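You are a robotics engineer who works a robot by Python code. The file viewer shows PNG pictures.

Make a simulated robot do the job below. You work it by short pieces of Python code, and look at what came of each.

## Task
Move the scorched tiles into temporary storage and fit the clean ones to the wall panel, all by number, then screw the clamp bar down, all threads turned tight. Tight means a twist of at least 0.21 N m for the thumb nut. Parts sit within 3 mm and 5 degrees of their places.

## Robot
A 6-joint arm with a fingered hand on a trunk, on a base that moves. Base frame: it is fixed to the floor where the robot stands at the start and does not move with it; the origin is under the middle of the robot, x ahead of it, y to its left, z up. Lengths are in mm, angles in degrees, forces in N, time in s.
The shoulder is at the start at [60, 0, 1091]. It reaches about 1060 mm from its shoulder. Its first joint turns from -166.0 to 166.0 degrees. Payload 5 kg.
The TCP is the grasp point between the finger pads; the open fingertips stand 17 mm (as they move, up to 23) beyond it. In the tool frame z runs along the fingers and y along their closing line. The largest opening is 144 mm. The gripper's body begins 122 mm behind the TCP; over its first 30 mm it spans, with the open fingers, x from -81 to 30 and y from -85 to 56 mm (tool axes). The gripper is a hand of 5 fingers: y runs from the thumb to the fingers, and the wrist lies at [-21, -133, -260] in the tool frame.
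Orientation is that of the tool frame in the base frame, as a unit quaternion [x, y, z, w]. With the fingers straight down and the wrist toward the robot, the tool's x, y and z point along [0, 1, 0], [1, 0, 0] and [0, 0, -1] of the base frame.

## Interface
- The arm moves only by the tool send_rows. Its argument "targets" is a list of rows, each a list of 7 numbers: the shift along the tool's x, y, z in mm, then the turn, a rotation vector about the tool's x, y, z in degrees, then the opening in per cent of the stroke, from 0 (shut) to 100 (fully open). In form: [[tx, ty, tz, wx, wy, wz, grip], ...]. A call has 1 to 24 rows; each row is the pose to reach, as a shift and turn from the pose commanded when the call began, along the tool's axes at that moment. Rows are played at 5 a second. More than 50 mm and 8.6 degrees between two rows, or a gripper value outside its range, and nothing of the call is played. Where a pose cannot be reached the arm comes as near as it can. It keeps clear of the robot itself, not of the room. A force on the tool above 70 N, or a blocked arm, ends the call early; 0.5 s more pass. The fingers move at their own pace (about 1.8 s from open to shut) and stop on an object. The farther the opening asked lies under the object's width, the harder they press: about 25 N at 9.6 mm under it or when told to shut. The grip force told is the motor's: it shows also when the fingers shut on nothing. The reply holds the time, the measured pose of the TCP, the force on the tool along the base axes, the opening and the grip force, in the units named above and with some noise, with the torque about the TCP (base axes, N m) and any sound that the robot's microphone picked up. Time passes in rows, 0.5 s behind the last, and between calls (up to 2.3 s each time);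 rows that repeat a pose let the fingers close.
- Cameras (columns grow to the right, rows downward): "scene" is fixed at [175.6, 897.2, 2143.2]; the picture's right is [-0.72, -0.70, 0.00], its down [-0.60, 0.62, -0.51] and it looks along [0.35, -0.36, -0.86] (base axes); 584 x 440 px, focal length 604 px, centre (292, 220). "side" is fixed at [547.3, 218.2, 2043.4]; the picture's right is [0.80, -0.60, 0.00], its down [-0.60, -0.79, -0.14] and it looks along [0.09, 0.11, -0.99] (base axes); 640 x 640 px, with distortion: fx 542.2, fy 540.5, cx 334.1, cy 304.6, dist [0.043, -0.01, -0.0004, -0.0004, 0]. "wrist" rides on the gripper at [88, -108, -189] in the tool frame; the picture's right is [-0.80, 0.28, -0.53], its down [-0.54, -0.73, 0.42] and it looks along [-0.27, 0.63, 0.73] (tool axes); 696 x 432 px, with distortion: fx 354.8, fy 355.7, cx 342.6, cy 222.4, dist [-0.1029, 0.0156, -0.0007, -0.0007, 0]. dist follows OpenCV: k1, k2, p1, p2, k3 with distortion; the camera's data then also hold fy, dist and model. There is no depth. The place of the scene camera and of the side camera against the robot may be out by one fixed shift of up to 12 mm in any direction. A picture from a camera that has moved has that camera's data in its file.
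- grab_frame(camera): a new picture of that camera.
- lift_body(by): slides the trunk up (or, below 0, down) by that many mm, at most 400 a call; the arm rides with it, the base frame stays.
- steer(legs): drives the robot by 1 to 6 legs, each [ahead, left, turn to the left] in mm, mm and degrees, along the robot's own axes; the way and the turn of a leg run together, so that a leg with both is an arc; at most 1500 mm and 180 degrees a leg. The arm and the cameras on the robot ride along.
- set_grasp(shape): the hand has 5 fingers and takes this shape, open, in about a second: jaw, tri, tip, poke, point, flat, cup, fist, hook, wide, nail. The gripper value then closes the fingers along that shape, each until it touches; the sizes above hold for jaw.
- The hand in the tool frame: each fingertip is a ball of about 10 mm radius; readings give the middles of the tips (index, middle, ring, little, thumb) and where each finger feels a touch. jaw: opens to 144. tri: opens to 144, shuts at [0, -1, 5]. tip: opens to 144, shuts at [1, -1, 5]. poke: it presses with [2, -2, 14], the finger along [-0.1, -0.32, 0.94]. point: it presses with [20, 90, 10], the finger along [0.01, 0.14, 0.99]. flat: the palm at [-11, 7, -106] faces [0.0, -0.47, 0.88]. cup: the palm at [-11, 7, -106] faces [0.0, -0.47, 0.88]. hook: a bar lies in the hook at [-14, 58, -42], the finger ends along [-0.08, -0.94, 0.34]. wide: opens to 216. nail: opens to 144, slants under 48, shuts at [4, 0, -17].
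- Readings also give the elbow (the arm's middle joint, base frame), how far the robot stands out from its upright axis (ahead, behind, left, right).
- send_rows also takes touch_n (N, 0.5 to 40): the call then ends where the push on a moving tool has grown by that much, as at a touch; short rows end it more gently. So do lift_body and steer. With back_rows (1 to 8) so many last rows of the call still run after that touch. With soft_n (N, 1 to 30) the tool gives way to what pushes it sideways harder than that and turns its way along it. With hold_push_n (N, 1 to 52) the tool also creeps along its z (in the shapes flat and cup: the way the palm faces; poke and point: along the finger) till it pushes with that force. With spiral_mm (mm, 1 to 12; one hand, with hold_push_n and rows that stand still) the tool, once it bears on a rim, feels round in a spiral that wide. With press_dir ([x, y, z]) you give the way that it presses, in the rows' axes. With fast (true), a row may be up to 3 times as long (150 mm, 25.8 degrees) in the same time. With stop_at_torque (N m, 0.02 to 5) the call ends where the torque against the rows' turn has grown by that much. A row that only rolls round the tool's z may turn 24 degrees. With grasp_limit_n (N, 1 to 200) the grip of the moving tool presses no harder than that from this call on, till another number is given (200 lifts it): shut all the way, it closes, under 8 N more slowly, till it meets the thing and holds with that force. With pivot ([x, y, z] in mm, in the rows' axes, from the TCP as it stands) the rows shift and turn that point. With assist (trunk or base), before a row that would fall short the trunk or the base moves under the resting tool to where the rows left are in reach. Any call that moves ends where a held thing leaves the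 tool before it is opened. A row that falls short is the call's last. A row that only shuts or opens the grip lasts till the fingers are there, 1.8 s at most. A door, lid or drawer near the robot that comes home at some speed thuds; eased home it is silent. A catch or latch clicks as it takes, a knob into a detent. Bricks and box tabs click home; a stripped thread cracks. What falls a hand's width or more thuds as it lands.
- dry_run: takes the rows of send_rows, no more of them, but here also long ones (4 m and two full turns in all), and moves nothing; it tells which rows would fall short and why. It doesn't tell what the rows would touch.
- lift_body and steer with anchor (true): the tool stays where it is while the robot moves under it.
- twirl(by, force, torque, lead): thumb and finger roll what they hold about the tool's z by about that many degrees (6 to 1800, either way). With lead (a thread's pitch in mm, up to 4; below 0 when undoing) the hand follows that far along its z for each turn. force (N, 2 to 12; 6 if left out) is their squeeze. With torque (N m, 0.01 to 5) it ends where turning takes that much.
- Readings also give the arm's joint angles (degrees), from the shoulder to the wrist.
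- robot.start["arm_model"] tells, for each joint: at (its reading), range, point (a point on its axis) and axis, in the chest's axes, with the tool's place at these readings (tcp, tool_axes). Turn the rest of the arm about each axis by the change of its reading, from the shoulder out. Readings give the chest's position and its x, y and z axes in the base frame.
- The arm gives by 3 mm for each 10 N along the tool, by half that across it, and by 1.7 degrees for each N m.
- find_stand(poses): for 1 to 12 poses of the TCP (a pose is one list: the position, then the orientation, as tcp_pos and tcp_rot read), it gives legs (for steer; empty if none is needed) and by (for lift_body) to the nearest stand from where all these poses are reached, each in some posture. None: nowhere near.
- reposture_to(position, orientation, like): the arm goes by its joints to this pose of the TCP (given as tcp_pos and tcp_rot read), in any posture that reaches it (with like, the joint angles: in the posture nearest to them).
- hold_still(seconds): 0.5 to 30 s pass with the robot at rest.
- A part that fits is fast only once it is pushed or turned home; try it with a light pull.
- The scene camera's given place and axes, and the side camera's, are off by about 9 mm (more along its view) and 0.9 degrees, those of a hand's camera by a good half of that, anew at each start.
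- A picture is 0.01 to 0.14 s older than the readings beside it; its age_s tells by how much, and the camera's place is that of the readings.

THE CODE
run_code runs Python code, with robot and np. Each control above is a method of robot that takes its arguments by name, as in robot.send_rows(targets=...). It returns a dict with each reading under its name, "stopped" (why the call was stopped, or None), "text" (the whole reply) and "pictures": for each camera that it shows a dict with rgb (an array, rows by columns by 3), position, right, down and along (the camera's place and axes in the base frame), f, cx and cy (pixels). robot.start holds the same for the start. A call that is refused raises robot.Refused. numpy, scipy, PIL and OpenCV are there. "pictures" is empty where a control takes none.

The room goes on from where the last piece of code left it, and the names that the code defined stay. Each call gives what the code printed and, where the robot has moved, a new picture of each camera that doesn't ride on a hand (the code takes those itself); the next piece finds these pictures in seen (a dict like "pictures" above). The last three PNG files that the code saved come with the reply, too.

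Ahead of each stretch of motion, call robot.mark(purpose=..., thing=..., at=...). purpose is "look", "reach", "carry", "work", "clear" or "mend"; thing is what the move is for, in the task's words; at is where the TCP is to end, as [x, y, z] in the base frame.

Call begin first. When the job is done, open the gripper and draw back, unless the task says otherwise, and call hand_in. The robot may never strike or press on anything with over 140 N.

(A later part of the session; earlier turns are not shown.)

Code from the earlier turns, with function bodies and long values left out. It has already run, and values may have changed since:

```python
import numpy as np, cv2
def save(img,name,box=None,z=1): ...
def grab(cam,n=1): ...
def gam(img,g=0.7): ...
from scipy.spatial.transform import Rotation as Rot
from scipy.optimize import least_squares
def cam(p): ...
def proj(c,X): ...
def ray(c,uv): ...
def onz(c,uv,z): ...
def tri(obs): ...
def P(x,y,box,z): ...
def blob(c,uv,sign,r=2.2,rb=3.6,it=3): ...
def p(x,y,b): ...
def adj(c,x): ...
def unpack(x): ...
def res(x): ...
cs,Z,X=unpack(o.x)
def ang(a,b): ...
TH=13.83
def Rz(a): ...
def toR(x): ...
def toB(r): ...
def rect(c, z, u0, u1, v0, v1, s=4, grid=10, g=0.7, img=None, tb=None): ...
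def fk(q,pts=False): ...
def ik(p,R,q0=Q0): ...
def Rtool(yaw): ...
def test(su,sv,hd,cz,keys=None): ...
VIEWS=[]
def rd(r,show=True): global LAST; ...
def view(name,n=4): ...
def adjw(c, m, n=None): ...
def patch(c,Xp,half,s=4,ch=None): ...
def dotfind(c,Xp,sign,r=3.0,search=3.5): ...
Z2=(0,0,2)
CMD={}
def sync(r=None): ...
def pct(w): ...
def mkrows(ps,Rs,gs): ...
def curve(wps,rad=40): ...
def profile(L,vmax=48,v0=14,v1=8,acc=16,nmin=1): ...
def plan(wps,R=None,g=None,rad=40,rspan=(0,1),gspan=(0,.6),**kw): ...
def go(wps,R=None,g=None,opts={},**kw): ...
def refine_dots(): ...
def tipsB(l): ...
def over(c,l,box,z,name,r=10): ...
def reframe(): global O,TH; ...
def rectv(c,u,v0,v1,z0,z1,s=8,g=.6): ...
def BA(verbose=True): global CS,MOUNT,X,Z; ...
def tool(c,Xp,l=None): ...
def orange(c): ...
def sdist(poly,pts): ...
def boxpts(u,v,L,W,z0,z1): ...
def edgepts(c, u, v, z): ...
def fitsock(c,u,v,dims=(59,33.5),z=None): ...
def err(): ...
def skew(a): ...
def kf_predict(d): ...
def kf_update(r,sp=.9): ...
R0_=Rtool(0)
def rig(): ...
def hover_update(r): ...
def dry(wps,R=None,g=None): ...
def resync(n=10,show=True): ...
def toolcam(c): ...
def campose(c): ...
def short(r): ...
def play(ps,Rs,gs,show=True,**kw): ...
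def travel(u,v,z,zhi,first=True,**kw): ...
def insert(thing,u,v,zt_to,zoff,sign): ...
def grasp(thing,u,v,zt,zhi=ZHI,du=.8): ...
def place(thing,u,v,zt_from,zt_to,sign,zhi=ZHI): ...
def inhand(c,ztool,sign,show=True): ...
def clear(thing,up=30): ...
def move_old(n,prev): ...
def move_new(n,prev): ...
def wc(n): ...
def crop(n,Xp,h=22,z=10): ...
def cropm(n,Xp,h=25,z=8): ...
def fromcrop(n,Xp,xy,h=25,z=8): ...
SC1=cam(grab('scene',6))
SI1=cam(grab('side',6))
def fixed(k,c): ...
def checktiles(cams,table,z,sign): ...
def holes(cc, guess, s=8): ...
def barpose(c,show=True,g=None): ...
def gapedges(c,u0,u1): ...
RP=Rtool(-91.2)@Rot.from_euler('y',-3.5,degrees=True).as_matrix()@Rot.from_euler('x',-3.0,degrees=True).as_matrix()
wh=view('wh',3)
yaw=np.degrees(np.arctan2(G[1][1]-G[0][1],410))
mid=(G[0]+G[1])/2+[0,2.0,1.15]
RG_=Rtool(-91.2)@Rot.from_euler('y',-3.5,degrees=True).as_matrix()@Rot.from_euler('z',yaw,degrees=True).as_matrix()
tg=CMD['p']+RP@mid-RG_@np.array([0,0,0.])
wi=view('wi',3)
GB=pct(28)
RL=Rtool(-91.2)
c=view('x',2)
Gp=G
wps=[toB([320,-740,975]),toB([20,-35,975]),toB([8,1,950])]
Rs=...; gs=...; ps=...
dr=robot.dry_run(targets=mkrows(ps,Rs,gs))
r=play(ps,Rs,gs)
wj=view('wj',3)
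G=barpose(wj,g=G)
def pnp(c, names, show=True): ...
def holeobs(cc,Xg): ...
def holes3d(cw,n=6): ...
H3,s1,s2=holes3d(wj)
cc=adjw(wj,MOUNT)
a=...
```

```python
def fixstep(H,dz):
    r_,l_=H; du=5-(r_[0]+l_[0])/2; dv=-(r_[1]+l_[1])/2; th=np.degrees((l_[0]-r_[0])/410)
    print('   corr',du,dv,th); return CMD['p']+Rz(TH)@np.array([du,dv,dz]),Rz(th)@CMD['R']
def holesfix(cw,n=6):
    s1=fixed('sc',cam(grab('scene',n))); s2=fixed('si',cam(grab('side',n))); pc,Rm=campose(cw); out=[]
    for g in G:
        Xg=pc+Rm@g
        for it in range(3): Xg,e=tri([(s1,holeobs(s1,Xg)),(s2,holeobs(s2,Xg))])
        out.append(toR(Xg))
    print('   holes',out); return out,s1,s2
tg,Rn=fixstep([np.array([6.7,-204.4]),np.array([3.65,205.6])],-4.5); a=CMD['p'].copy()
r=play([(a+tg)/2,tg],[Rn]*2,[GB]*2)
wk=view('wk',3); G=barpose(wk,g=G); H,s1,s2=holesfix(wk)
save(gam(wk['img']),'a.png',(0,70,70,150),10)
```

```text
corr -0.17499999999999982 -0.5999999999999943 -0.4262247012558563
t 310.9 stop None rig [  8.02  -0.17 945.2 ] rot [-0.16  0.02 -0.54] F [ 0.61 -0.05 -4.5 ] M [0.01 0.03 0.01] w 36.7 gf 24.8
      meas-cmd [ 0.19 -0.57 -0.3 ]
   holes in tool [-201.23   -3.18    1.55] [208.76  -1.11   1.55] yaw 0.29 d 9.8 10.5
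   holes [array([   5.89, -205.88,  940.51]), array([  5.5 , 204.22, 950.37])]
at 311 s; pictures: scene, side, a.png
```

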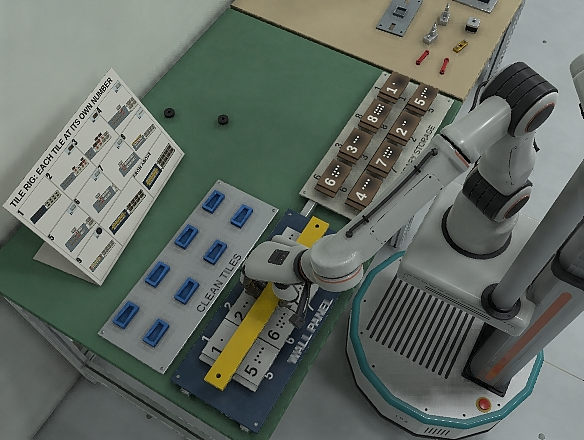

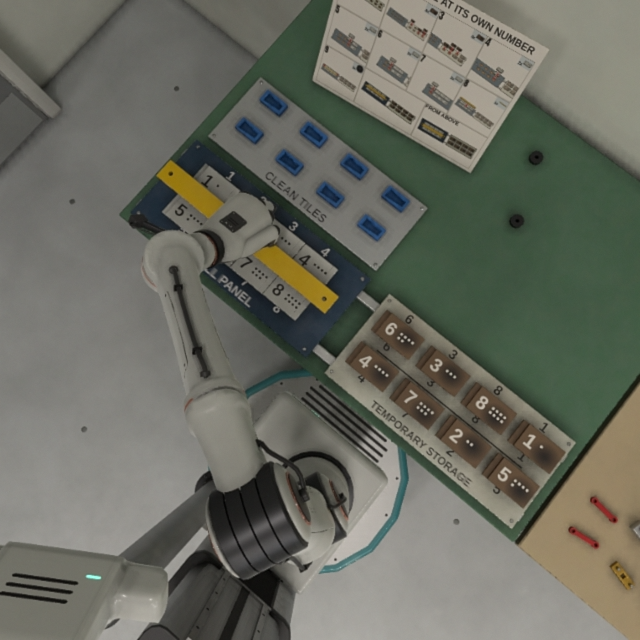

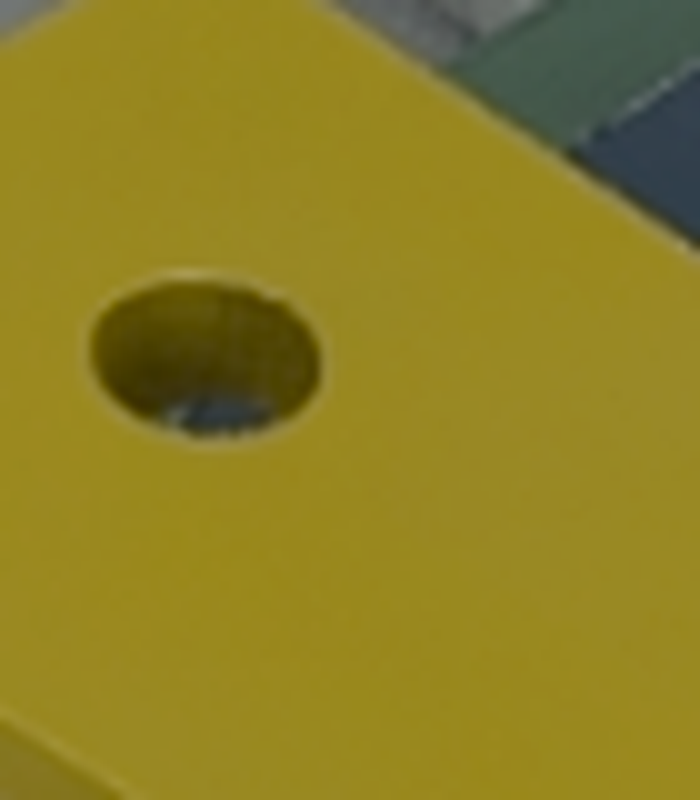

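```python
tg,Rn=fixstep(H,0); pit=lambda d:Rn@Rot.from_euler('y',-d,degrees=True).as_matrix()
print((pit(1)@[205,0,0])[2])
r=play([tg+[0,0,z] for z in(-1,-3,-5,-7,-9,-10.5)],[pit(d) for d in(0,0,.2,.5,.8,1.0)],[GB]*6,touch_n=4); print(r.get('touch'))
wl=view('wl',3); G=barpose(wl,g=G); H,s1,s2=holesfix(wl)
save(gam(wl['img']),'a.png',None,2)
```

```text
corr -0.6921333090147996 0.8264280652711165 -0.05440544214352861
-3.57774331964312
t 312.4 stop None rig [  8.57   1.65 935.1 ] rot [-0.89  0.03 -0.29] F [ 0.05 -0.63 -5.4 ] M [0.   0.05 0.04] w 36.9 gf 23.3
      meas-cmd [1.44 0.42 0.1 ]
[[10.7, 21.3, 4.7], [-12.5, 20.9, 6.3], None, None, [0.4, -23.1, 4.2]]
   holes in tool [-200.58   -5.28    1.89] [209.38   0.86   1.89] yaw 0.86 d 8.7 10.6
   holes [array([   3.64, -204.99,  931.88]), array([  5.97, 204.76, 938.49])]
at 312 s; pictures: scene, side, a.png
```

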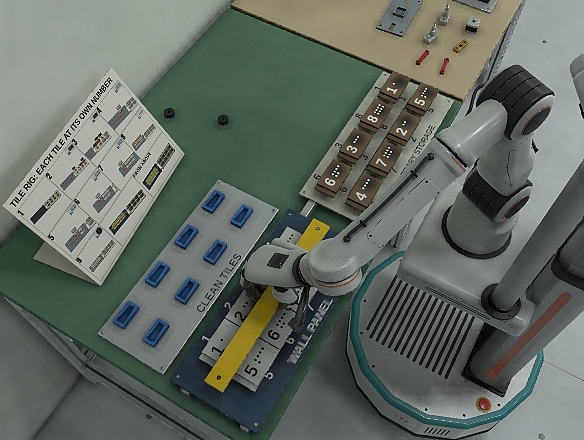

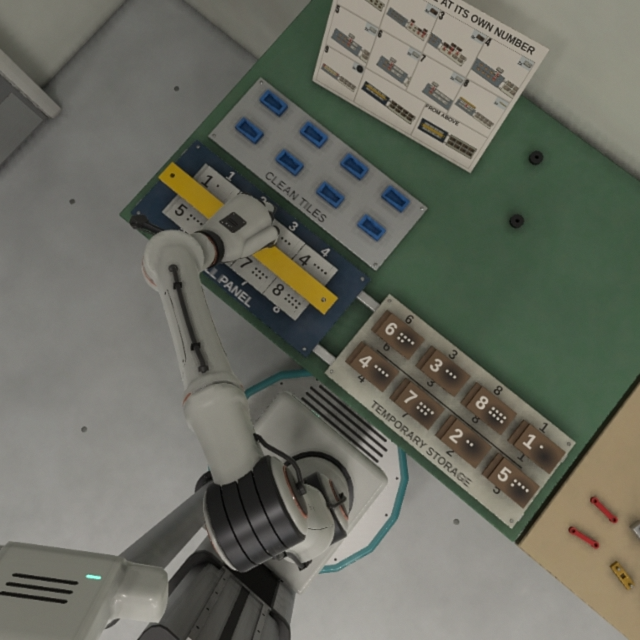

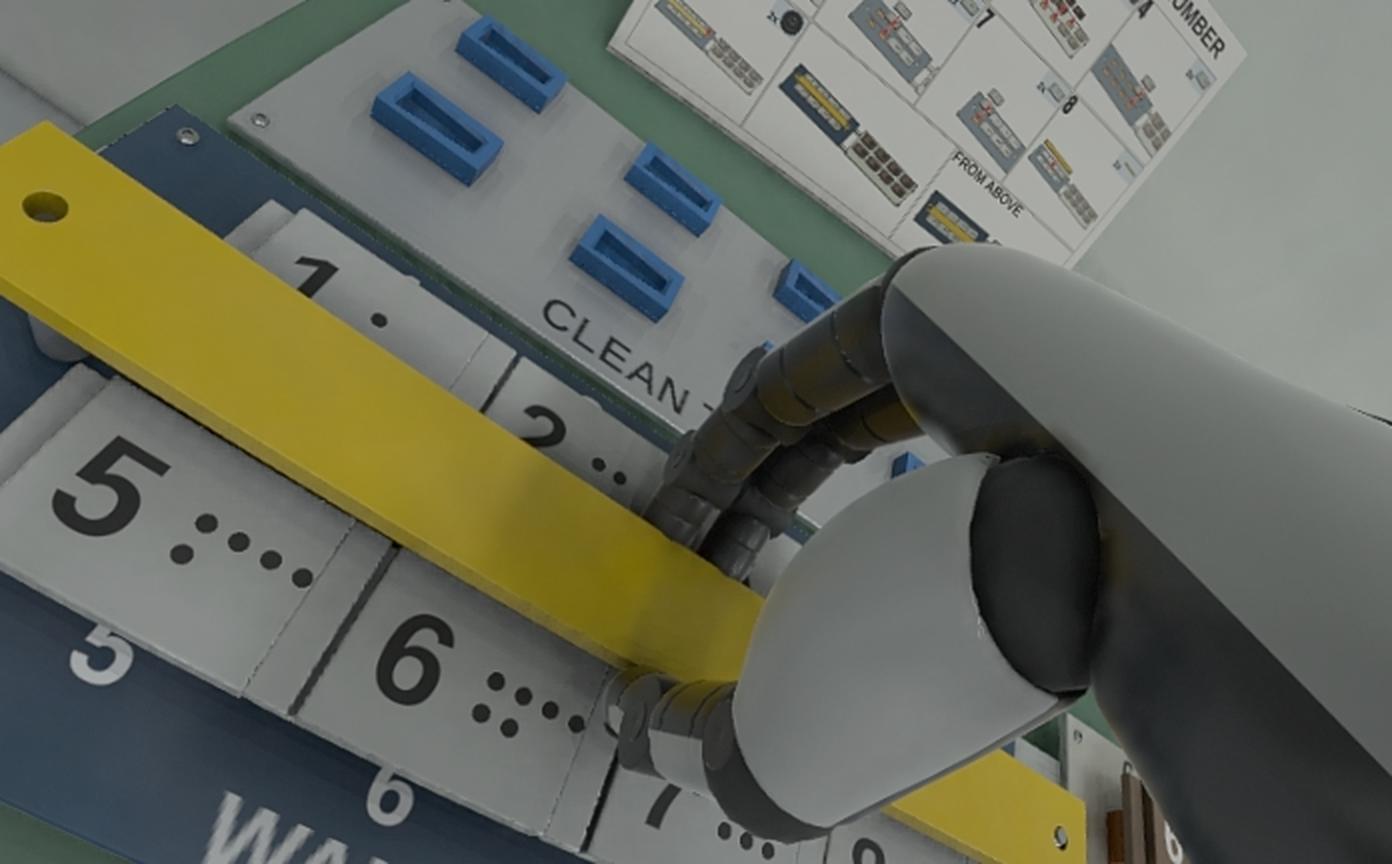

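```python
a=CMD['p']+Rz(TH)@np.array([-.5,0,0])
r=play([a+[0,0,z] for z in(-2,-4,-5.5,-6.5)],[pit(d) for d in(1.3,1.6,1.8,1.8)],[GB]*4,touch_n=4); print(r.get('touch'))
robot.mark(purpose='clear',thing='clamp bar',at=(CMD['p']+[0,0,35]).tolist())
a=CMD['p'].copy(); Rc=CMD['R']
r=play([a,a,a+[0,0,6],a+[0,0,20],a+[0,0,36]],[Rc]*3+[pit(.9),R0_],[pct(41),pct(50),pct(54),pct(54),pct(54)]); print(r['text'])
wm=view('wm',3); save(gam(wm['img']),'a.png',None,2)
s1=fixed('sc',cam(grab('scene',6))); s2=fixed('si',cam(grab('side',6)))
save(np.vstack([rect(c_,920.7,-80,90,-250,250,3.2) for c_ in(s2,s1)]),'b.png')
```

```text
t 313.7 stop None rig [  6.3   -0.06 927.4 ] rot [-1.88 -0.02 -0.29] F [ 0.05  1.02 -4.6 ] M [ 0.01 -0.    0.08] w 36.9 gf 23.6
      meas-cmd [-0.34 -1.28 -1.1 ]
[[11.3, 21.7, 4.3], [-12.9, 21.0, 5.5], None, None, [-0.3, -22.4, 3.9]]
t 315.8 stop None rig [  5.69  -0.42 964.4 ] rot [ 0.09  0.07 -0.13] F [ 0.1   0.39 -0.3 ] M [-0.05  0.02  0.01] w 53.9 gf 0.1
      meas-cmd [-0.94 -1.65 -0.1 ]
clock: 315.8
tcp_pos: [574.2, 552.5, 964.4]
tcp_rot: [0.617, 0.787, 0.0, -0.001]
contact_force: [0.0, 0.4, -0.3]
torque: [-0.05, 0.01, 0.01]
grip_width: 53.9
grip_force: 0.1
shape: tri
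fingertips: [[11.8, 37.3, 5.8], [-11.7, 37.8, 5.8], [-36.0, -10.1, -79.2], [-51.6, -11.3, -89.7], [0.3, -37.4, 3.7]]
joint angles: [-65.8, 6.4, 0.0, 111.9, -60.0, 62.5, 72.9]
elbow: [380.8, 126.7, 1385.3]
joints allow a turn about the tool's z of: [170.0, -40.0]
trunk travel left (down, up): [-448.0, 142.0]
robot x, y, heading: [312.2, 31.0, 13.9]
stands out: [470.0, 319.0, 546.0, 319.0]
chest position: [309.6, 36.0, 1037.5]
chest axes: [[0.9704, 0.2417, -0.0002], [-0.2417, 0.9704, -0.0017], [-0.0002, 0.0017, 1.0]]
at 316 s; pictures: scene, side, a.png, b.png
```

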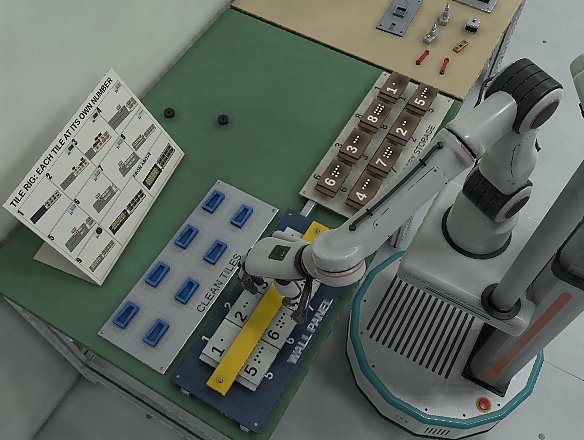

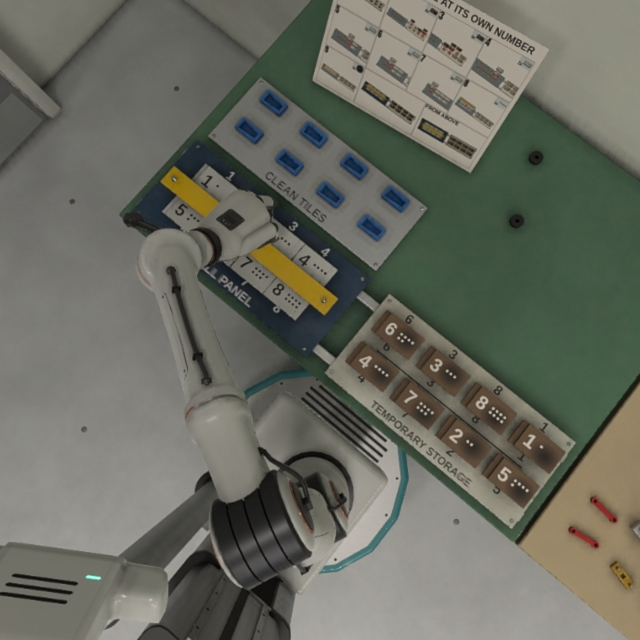

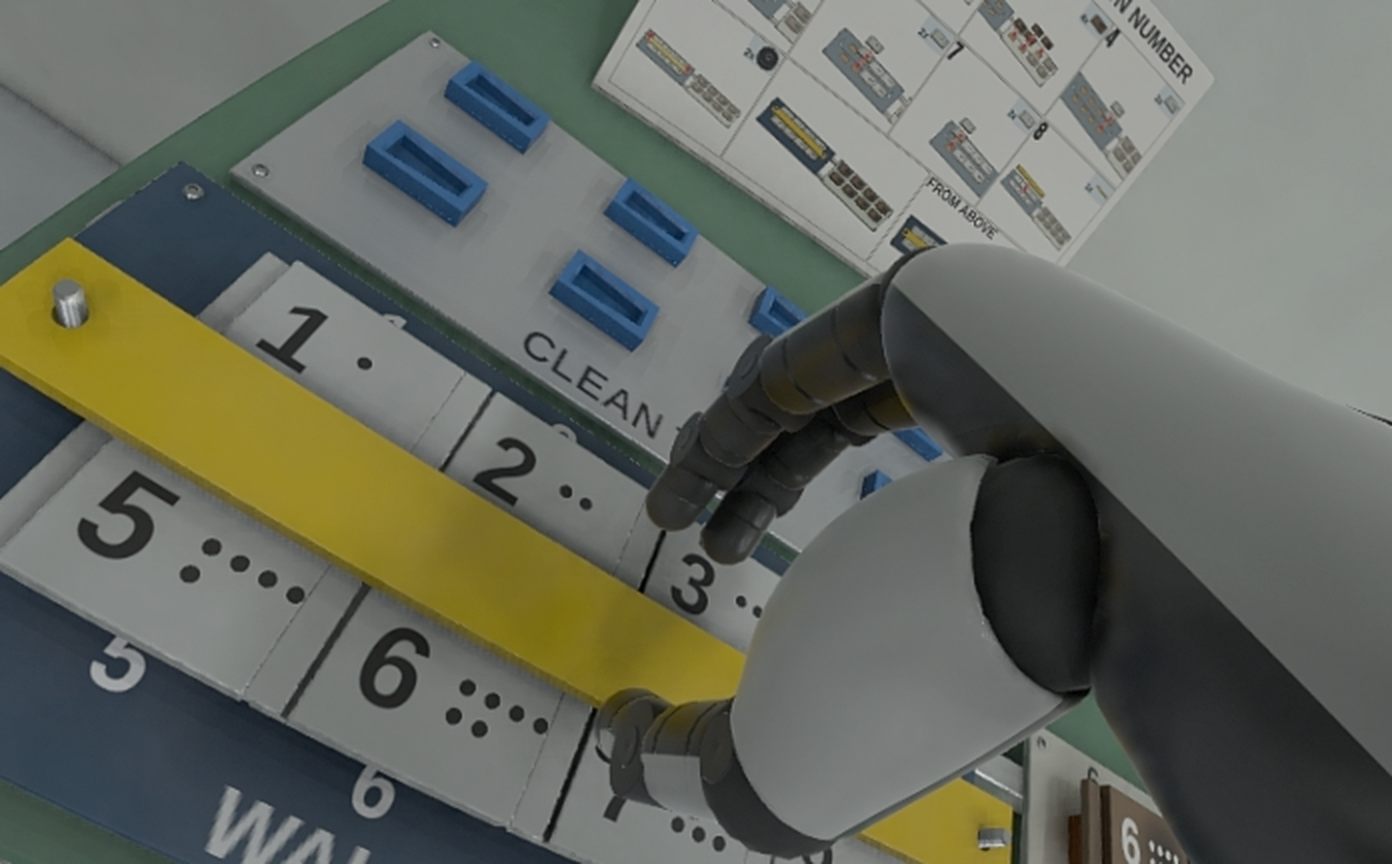

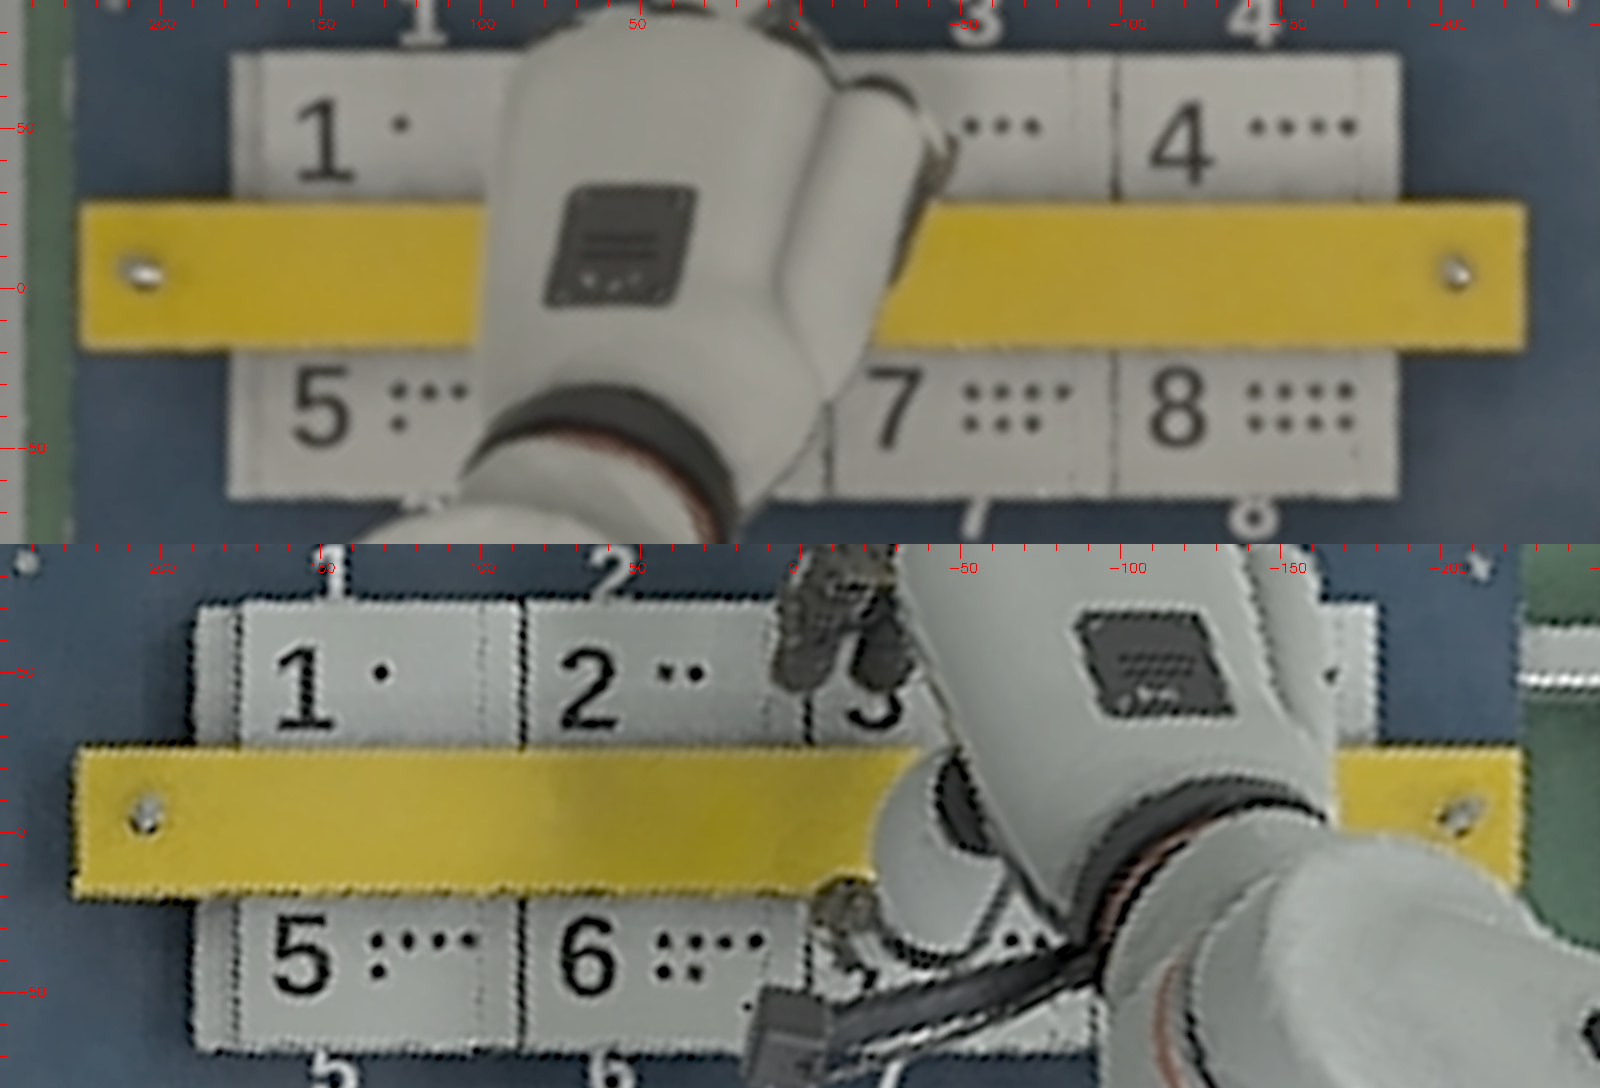

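```python
import inspect
print(rig(), CMD)
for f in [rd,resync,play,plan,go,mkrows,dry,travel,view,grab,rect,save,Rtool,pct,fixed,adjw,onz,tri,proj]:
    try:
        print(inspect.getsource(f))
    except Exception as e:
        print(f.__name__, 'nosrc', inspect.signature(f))
print(X)
print(LAST['text'] if isinstance(LAST,dict) and 'text' in LAST else LAST)
```

```text
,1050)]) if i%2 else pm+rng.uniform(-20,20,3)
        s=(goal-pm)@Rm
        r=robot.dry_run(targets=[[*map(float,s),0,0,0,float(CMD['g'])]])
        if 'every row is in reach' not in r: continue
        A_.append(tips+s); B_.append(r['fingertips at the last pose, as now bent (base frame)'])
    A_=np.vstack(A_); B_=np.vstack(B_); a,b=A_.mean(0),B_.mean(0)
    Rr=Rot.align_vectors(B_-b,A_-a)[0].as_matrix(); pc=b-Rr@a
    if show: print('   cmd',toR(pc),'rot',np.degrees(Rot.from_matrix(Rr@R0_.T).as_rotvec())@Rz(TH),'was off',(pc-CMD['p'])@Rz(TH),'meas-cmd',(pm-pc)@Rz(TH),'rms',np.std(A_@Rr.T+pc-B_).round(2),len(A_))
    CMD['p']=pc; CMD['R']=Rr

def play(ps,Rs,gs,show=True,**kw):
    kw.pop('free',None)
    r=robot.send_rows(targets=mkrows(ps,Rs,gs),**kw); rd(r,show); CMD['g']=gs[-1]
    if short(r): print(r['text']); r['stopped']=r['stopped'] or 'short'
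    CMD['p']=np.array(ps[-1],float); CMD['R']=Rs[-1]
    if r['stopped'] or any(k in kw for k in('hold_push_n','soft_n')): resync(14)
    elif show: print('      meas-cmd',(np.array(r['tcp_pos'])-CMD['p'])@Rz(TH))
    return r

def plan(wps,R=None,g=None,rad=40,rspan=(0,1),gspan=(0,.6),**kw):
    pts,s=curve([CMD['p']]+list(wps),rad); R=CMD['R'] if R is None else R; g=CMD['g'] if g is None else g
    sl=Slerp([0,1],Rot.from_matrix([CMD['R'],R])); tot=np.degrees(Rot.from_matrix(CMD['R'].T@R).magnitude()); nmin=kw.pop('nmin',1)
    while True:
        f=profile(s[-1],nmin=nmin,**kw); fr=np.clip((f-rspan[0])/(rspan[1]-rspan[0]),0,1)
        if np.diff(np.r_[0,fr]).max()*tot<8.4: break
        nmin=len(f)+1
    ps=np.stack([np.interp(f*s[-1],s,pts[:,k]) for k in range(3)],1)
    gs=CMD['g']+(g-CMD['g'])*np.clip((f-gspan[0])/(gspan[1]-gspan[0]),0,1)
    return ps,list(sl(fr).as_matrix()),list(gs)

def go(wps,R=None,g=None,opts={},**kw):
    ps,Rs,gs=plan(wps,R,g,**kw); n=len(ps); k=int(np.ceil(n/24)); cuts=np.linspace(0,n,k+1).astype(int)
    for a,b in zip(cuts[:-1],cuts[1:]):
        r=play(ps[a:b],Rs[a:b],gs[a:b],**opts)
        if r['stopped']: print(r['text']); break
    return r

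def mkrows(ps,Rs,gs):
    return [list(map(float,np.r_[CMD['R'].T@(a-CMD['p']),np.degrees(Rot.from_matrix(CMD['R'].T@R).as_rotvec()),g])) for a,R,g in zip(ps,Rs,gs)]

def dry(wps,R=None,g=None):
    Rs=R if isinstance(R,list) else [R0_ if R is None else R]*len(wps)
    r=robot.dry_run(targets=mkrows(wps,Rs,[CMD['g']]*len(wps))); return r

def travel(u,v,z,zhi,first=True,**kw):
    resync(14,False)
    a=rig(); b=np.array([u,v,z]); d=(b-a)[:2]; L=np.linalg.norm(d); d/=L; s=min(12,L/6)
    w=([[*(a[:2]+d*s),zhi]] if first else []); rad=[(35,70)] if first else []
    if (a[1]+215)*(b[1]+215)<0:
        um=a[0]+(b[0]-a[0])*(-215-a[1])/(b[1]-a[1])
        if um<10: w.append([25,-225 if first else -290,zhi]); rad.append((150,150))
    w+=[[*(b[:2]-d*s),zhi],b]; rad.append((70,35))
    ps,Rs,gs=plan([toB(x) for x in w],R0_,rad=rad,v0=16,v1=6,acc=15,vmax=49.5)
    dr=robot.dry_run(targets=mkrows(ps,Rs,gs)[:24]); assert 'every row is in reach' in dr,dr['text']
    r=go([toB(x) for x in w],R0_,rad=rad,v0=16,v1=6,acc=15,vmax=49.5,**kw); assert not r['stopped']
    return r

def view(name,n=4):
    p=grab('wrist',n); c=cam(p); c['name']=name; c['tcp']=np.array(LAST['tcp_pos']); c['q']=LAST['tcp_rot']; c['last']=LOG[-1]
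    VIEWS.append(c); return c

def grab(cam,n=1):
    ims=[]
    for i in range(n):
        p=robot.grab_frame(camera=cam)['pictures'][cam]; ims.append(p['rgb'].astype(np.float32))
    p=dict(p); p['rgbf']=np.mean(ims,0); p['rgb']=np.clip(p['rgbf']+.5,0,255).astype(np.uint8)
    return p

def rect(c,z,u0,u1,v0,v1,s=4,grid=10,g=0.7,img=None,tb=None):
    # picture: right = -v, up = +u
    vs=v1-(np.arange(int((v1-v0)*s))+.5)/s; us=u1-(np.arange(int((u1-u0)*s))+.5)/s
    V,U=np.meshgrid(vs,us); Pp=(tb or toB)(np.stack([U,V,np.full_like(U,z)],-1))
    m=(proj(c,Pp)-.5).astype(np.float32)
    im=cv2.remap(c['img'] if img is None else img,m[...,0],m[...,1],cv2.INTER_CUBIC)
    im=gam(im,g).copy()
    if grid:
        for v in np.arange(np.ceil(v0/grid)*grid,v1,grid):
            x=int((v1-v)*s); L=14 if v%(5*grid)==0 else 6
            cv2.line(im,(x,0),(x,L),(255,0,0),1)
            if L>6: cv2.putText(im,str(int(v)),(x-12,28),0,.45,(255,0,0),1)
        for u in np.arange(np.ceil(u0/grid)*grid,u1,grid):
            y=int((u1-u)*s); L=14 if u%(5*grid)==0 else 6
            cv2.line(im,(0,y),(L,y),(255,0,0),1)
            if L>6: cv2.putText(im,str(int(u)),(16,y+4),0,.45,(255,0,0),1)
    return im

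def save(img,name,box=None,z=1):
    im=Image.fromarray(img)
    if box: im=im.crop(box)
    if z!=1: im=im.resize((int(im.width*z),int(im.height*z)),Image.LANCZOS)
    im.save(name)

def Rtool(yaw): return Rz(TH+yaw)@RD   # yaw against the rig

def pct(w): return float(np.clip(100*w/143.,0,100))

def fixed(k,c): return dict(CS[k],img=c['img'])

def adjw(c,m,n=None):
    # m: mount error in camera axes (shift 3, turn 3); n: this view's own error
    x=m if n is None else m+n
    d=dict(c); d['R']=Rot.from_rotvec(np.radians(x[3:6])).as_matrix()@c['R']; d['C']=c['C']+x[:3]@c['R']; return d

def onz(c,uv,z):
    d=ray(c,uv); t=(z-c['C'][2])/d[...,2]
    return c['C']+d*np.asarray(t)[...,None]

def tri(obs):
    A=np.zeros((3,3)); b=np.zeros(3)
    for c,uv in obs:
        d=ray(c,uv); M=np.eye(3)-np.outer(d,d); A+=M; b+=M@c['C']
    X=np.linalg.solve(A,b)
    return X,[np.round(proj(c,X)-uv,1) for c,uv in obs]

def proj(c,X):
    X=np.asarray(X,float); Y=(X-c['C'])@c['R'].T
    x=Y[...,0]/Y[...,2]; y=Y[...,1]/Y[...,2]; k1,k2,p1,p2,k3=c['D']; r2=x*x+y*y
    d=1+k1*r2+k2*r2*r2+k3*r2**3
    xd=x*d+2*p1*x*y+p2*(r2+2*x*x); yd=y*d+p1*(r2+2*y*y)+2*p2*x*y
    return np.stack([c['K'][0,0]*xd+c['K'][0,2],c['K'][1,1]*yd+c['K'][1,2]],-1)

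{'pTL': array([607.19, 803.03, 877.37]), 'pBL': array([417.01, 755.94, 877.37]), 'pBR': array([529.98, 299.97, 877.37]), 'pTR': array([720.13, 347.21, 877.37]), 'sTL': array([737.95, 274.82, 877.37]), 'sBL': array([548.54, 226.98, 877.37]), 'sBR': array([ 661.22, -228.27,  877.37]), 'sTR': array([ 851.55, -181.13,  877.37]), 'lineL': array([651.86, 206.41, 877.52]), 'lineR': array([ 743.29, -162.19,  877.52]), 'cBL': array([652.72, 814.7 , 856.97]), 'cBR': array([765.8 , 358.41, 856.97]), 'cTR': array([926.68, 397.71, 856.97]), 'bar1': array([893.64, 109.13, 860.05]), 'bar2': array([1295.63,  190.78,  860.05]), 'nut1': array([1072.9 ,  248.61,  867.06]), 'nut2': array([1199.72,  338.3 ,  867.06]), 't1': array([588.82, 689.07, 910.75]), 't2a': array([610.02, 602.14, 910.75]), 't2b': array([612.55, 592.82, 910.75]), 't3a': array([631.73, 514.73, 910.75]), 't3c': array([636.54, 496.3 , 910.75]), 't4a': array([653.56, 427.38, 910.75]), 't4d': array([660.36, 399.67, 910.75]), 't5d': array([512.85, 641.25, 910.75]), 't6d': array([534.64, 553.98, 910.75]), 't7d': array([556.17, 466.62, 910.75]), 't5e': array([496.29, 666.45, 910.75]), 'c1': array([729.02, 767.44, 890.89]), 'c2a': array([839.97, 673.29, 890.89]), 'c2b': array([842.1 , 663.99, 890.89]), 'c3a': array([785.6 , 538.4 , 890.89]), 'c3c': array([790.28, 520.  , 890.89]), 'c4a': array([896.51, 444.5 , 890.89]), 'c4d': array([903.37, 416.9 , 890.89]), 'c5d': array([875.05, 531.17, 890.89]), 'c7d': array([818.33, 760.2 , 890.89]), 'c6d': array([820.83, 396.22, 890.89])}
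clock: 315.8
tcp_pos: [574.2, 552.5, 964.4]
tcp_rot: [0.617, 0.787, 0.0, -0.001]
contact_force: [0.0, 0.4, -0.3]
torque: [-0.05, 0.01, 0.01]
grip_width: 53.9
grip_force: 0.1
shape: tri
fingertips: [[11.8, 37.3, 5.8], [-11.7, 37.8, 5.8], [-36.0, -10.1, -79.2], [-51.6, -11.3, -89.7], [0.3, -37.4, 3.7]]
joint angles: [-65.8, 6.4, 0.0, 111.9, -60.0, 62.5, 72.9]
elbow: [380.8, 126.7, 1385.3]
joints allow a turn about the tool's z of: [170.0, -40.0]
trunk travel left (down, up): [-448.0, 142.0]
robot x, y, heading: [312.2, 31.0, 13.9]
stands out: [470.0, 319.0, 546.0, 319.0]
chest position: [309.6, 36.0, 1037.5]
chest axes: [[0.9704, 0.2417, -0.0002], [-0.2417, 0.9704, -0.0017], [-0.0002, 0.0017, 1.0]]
at 316 s; pictures: none, as the robot has not moved
```

```python
sc=fixed('sc',cam(grab('scene',10))); si=fixed('si',cam(grab('side',10)))
save(gam(sc['img'],.8),'/tmp/a.png',z=2)
save(gam(si['img'],.8),'/tmp/b.png',z=1.6)
a=rect(si,867,370,610,-470,-300,s=4); b=rect(sc,867,370,610,-470,-300,s=4)
save(np.hstack([a,b]),'/tmp/c.png')
print(rig(),CMD)
print(robot.start['arm_model'])
```

```text
[  6.63   1.23 964.5 ] {'p': array([574.72, 554.33, 964.5 ]), 'R': array([[-0.24,  0.97,  0.  ],
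       [ 0.97,  0.24,  0.  ],
       [ 0.  ,  0.  , -1.  ]]), 'g': 37.76223776223776}
{'at': [18.15, -17.65, 0.0, 116.53, 0.6, 54.24, -39.46], 'range': [[-164.0, 164.0], [-84.0, 118.0], [0.0, 0.0], [2.0, 147.0], [-164.0, 164.0], [-164.0, 164.0], [-172.0, 172.0]], 'point': [[59.7, -0.2, -171.4], [59.6, -0.3, 0.3], [29.0, 9.7, 101.4], [-6.9, 21.4, 349.2], [122.0, -20.9, 367.6], [384.0, -106.7, 324.6], [426.1, -106.7, 268.7]], 'axis': [[0.0003, 0.0002, -1.0], [0.3116, 0.9502, 0.0003], [0.0, 0.0, 0.0], [0.3116, 0.9502, 0.0003], [0.9389, -0.3078, -0.1542], [0.7407, 0.6684, -0.0679], [0.6021, 0.0, -0.7984]], 'slides': [False, False, False, False, False, False, False], 'tcp': [517.4, -85.4, 64.4], 'tool_axes': [[0.0003, 1.0, 0.0002], [1.0, -0.0003, 0.0003], [0.0003, 0.0002, -1.0]]}
at 316 s; pictures: a.png, b.png, c.png
```

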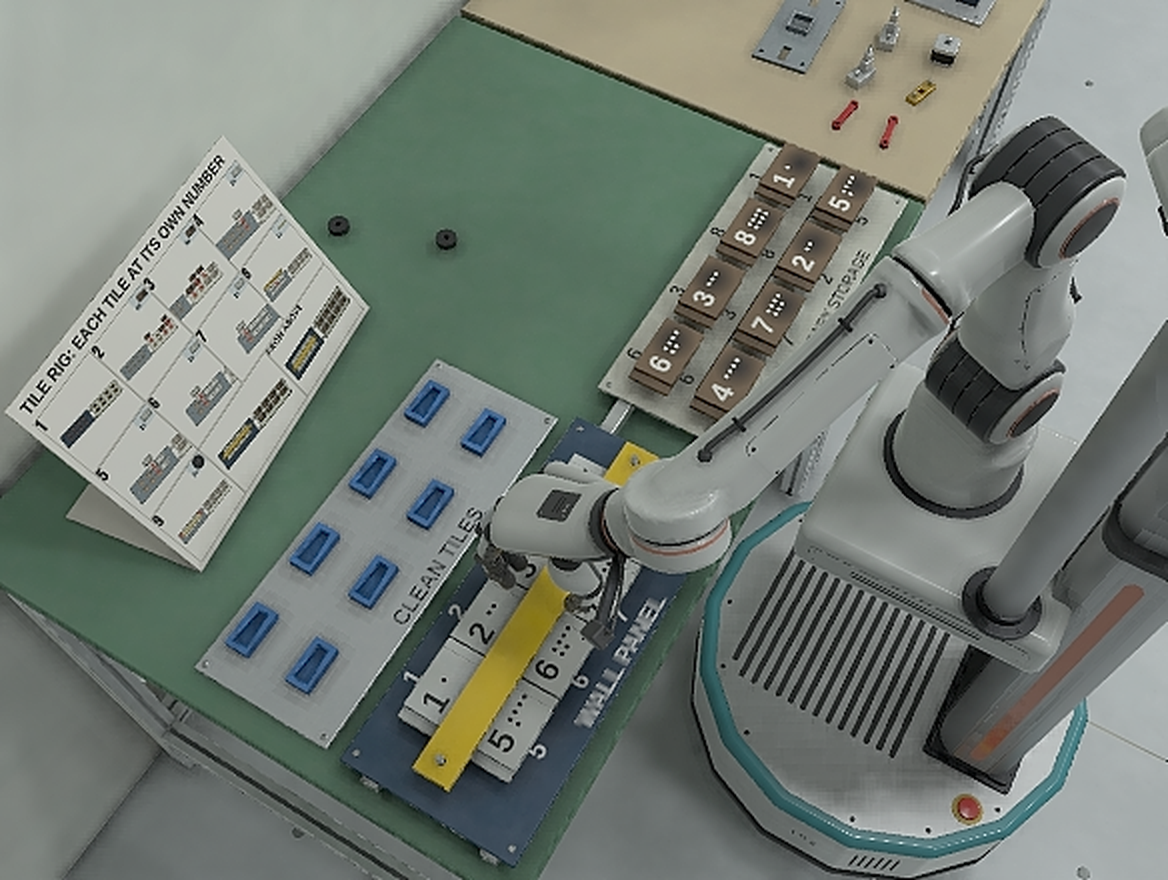

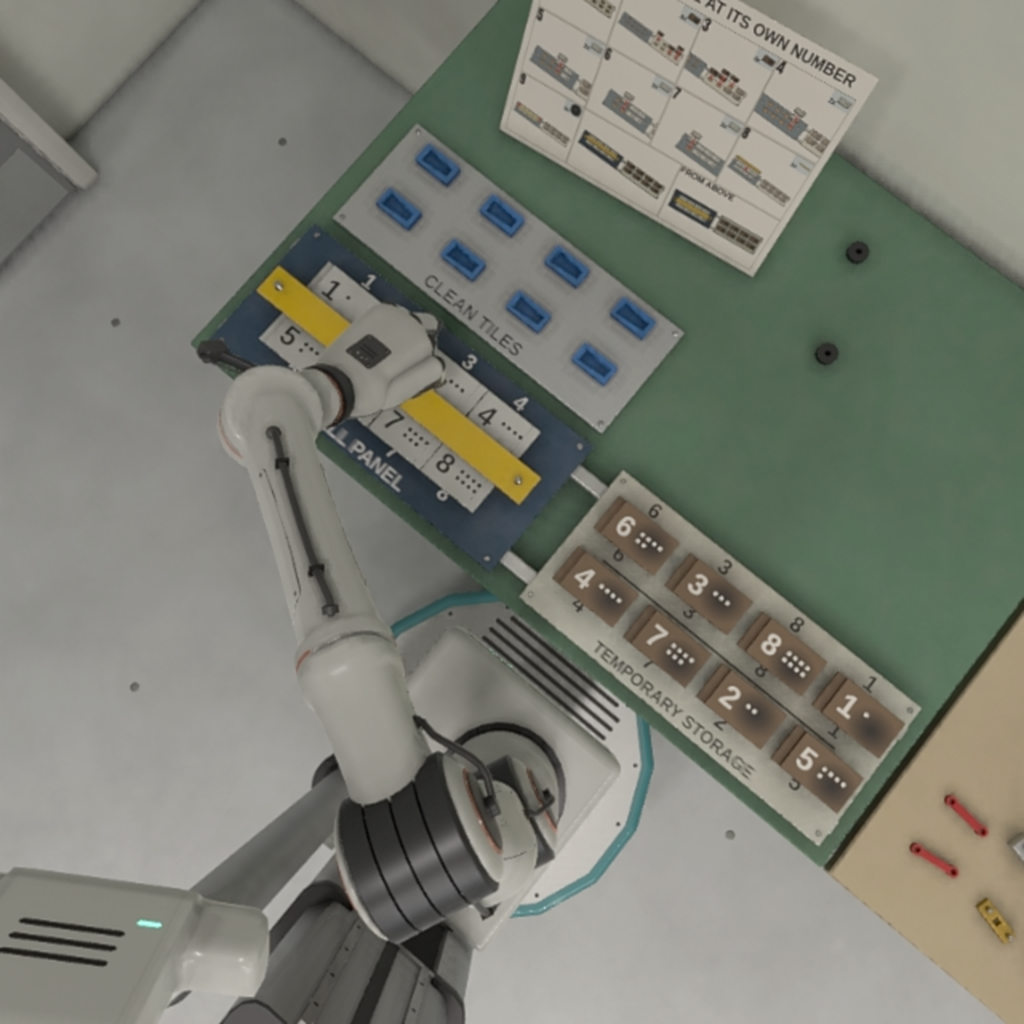

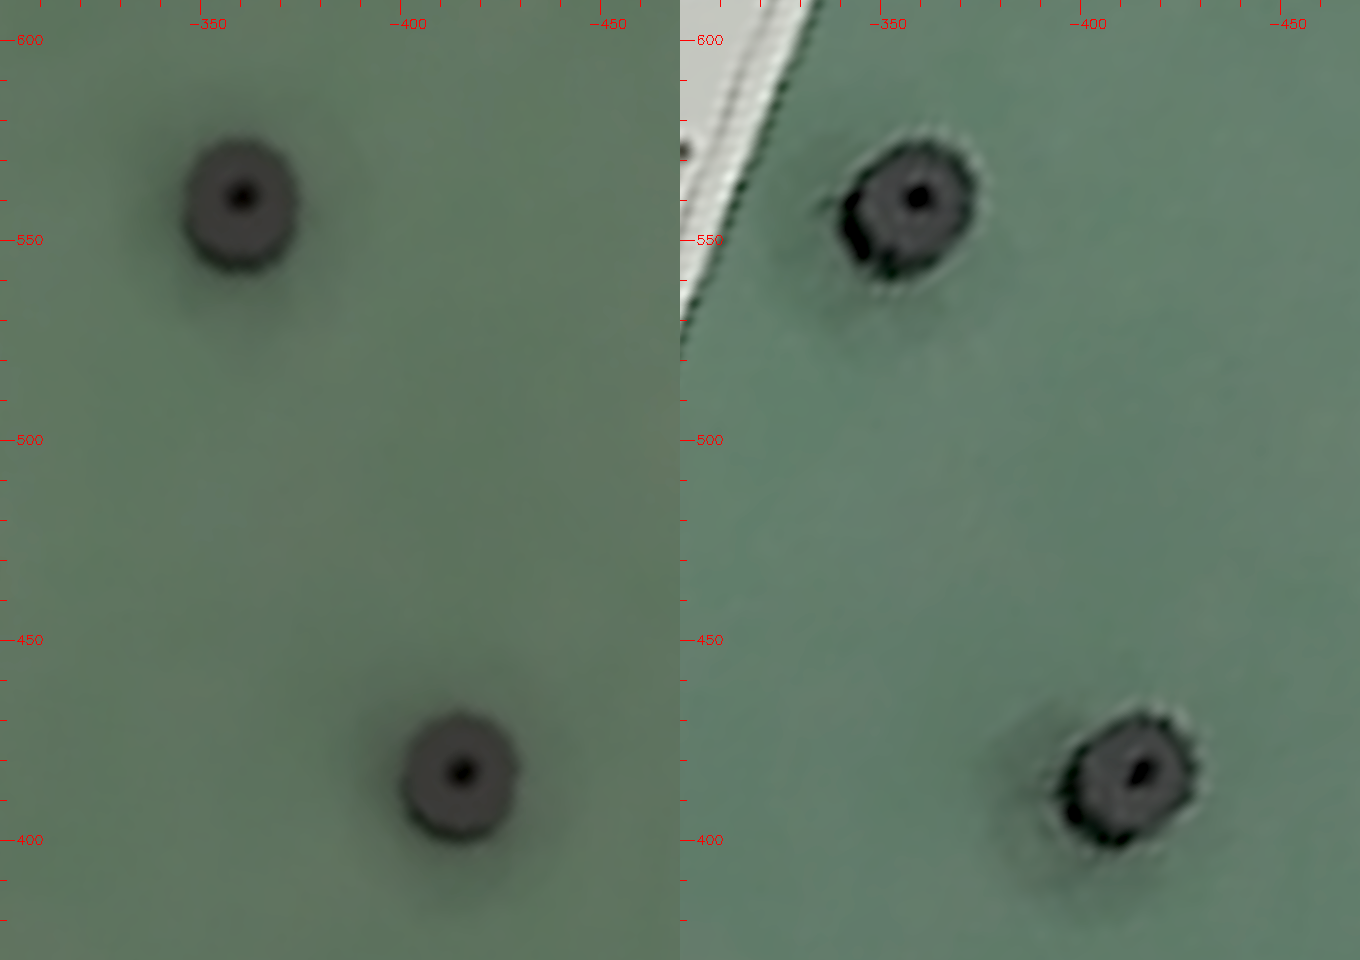

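```python
print([(i,v['name']) for i,v in enumerate(VIEWS)])
print(CS.keys(), type(MOUNT), MOUNT)
# where do the posts show large in earlier wrist views?
for nm,P in [('L',[5,205,915]),('R',[5,-205,915]),('n1',[416.5,-415.5,860]),('n2',[561,-359,860])]:
    out=[]
    for i,v in enumerate(VIEWS):
        c=adjw(v,MOUNT); Pb=toB(P); Y=(Pb-c['C'])@c['R'].T
        if Y[2]<=0: continue
        q=proj(c,Pb)
        if 10<q[0]<686 and 10<q[1]<422 and abs(Y[0]/Y[2])<1.3: out.append((round(float(Y[2])),i,v['name'],q.round().tolist()))
    print(nm,sorted(out)[:10])
```

```text
[(0, 'w0'), (1, 'v1'), (2, 'v2'), (3, 'v3'), (4, 'v4'), (5, 'v5'), (6, 'v6'), (7, 'v7'), (8, 'v8'), (9, 'scorched tile 5'), (10, 't5'), (11, 'v9'), (12, 'scorched tile 2'), (13, 't6'), (14, 'scorched tile 3'), (15, 'scorched tile 7'), (16, 'scorched tile 4'), (17, 's4'), (18, 'scorched tile 8'), (19, 's8'), (20, 'clean tile 4'), (21, 'p4'), (22, 'clean tile 8'), (23, 'p8'), (24, 'clean tile 3'), (25, 'p3'), (26, 'clean tile 7'), (27, 'p7'), (28, 'clean tile 2'), (29, 'p2'), (30, 'clean tile 6'), (31, 'p6'), (32, 'clean tile 1'), (33, 'p1'), (34, 'clean tile 5'), (35, 'p5'), (36, 'w1'), (37, 'w2'), (38, 'w3'), (39, 'w4'), (40, 'w5'), (41, 'w6'), (42, 'w7'), (43, 'w8'), (44, 'w9'), (45, 'wa'), (46, 'wb'), (47, 'wd'), (48, 'we'), (49, 'wf'), (50, 'wg'), (51, 'wh'), (52, 'wi'), (53, 'wj'), (54, 'wk'), (55, 'wl'), (56, 'wm')]
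dict_keys(['sc', 'si', 'w0', 'v1', 'v2', 'v3', 'v4']) <class 'numpy.ndarray'> [ 2.49 -2.61  5.2   0.38  0.28 -0.09]
L [(151, 29, 'p2', [41.0, 207.0]), (167, 28, 'clean tile 2', [46.0, 226.0]), (174, 33, 'p1', [210.0, 306.0]), (179, 55, 'wl', [27.0, 131.0]), (180, 4, 'v4', [214.0, 305.0]), (181, 27, 'p7', [16.0, 22.0]), (188, 54, 'wk', [27.0, 146.0]), (192, 32, 'clean tile 1', [199.0, 313.0]), (195, 53, 'wj', [35.0, 150.0]), (196, 26, 'clean tile 7', [17.0, 49.0])]
R [(165, 13, 't6', [34.0, 226.0]), (201, 17, 's4', [145.0, 106.0]), (211, 21, 'p4', [414.0, 414.0]), (220, 16, 'scorched tile 4', [140.0, 129.0]), (227, 20, 'clean tile 4', [393.0, 415.0]), (265, 23, 'p8', [433.0, 297.0]), (276, 2, 'v2', [166.0, 303.0]), (283, 22, 'clean tile 8', [414.0, 305.0]), (290, 27, 'p7', [507.0, 348.0]), (295, 55, 'wl', [513.0, 417.0])]
n1 [(487, 14, 'scorched tile 3', [347.0, 60.0]), (517, 13, 't6', [410.0, 112.0]), (539, 15, 'scorched tile 7', [363.0, 39.0]), (555, 17, 's4', [429.0, 78.0]), (563, 21, 'p4', [527.0, 194.0]), (572, 16, 'scorched tile 4', [419.0, 86.0]), (580, 20, 'clean tile 4', [515.0, 201.0]), (588, 25, 'p3', [559.0, 224.0]), (603, 24, 'clean tile 3', [548.0, 229.0]), (613, 29, 'p2', [587.0, 250.0])]
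n2 [(592, 13, 't6', [399.0, 48.0]), (631, 17, 's4', [415.0, 23.0]), (638, 21, 'p4', [503.0, 124.0]), (647, 16, 'scorched tile 4', [407.0, 32.0]), (655, 20, 'clean tile 4', [493.0, 131.0]), (663, 25, 'p3', [534.0, 153.0]), (677, 24, 'clean tile 3', [525.0, 159.0]), (687, 29, 'p2', [561.0, 180.0]), (692, 23, 'p8', [502.0, 101.0]), (699, 36, 'w1', [477.0, 176.0])]
at 316 s; pictures: none, as the robot has not moved
```

```python
def crop(c,P,w=40,h=40,z=6,g=.6):
    q=proj(c,toB(P)); M=np.array([[1/z,0,q[0]-.5-w+.5/z],[0,1/z,q[1]-.5-h+.5/z]])
    im=cv2.warpAffine(c['img'],M,(2*w*z,2*h*z),flags=cv2.INTER_CUBIC|cv2.WARP_INVERSE_MAP)
    return gam(im,g)
row=[crop(adjw(VIEWS[i],MOUNT),P,36,50,5) for i,P in [(33,[5,205,905]),(4,[5,205,905]),(17,[5,-205,905]),(2,[5,-205,905])]]
row2=[crop(adjw(VIEWS[i],MOUNT),P,18,25,10,.5) for i,P in [(14,[416.5,-415.5,860]),(13,[416.5,-415.5,860]),(21,[416.5,-415.5,860]),(13,[561,-359,860])]]
save(np.vstack([np.hstack(row),np.hstack(row2)]),'/tmp/a.png')
save(gam(sc['img'],.9),'/tmp/b.png',box=(50,170,190,290),z=9)
```

```text
at 316 s; pictures: a.png, b.png
```

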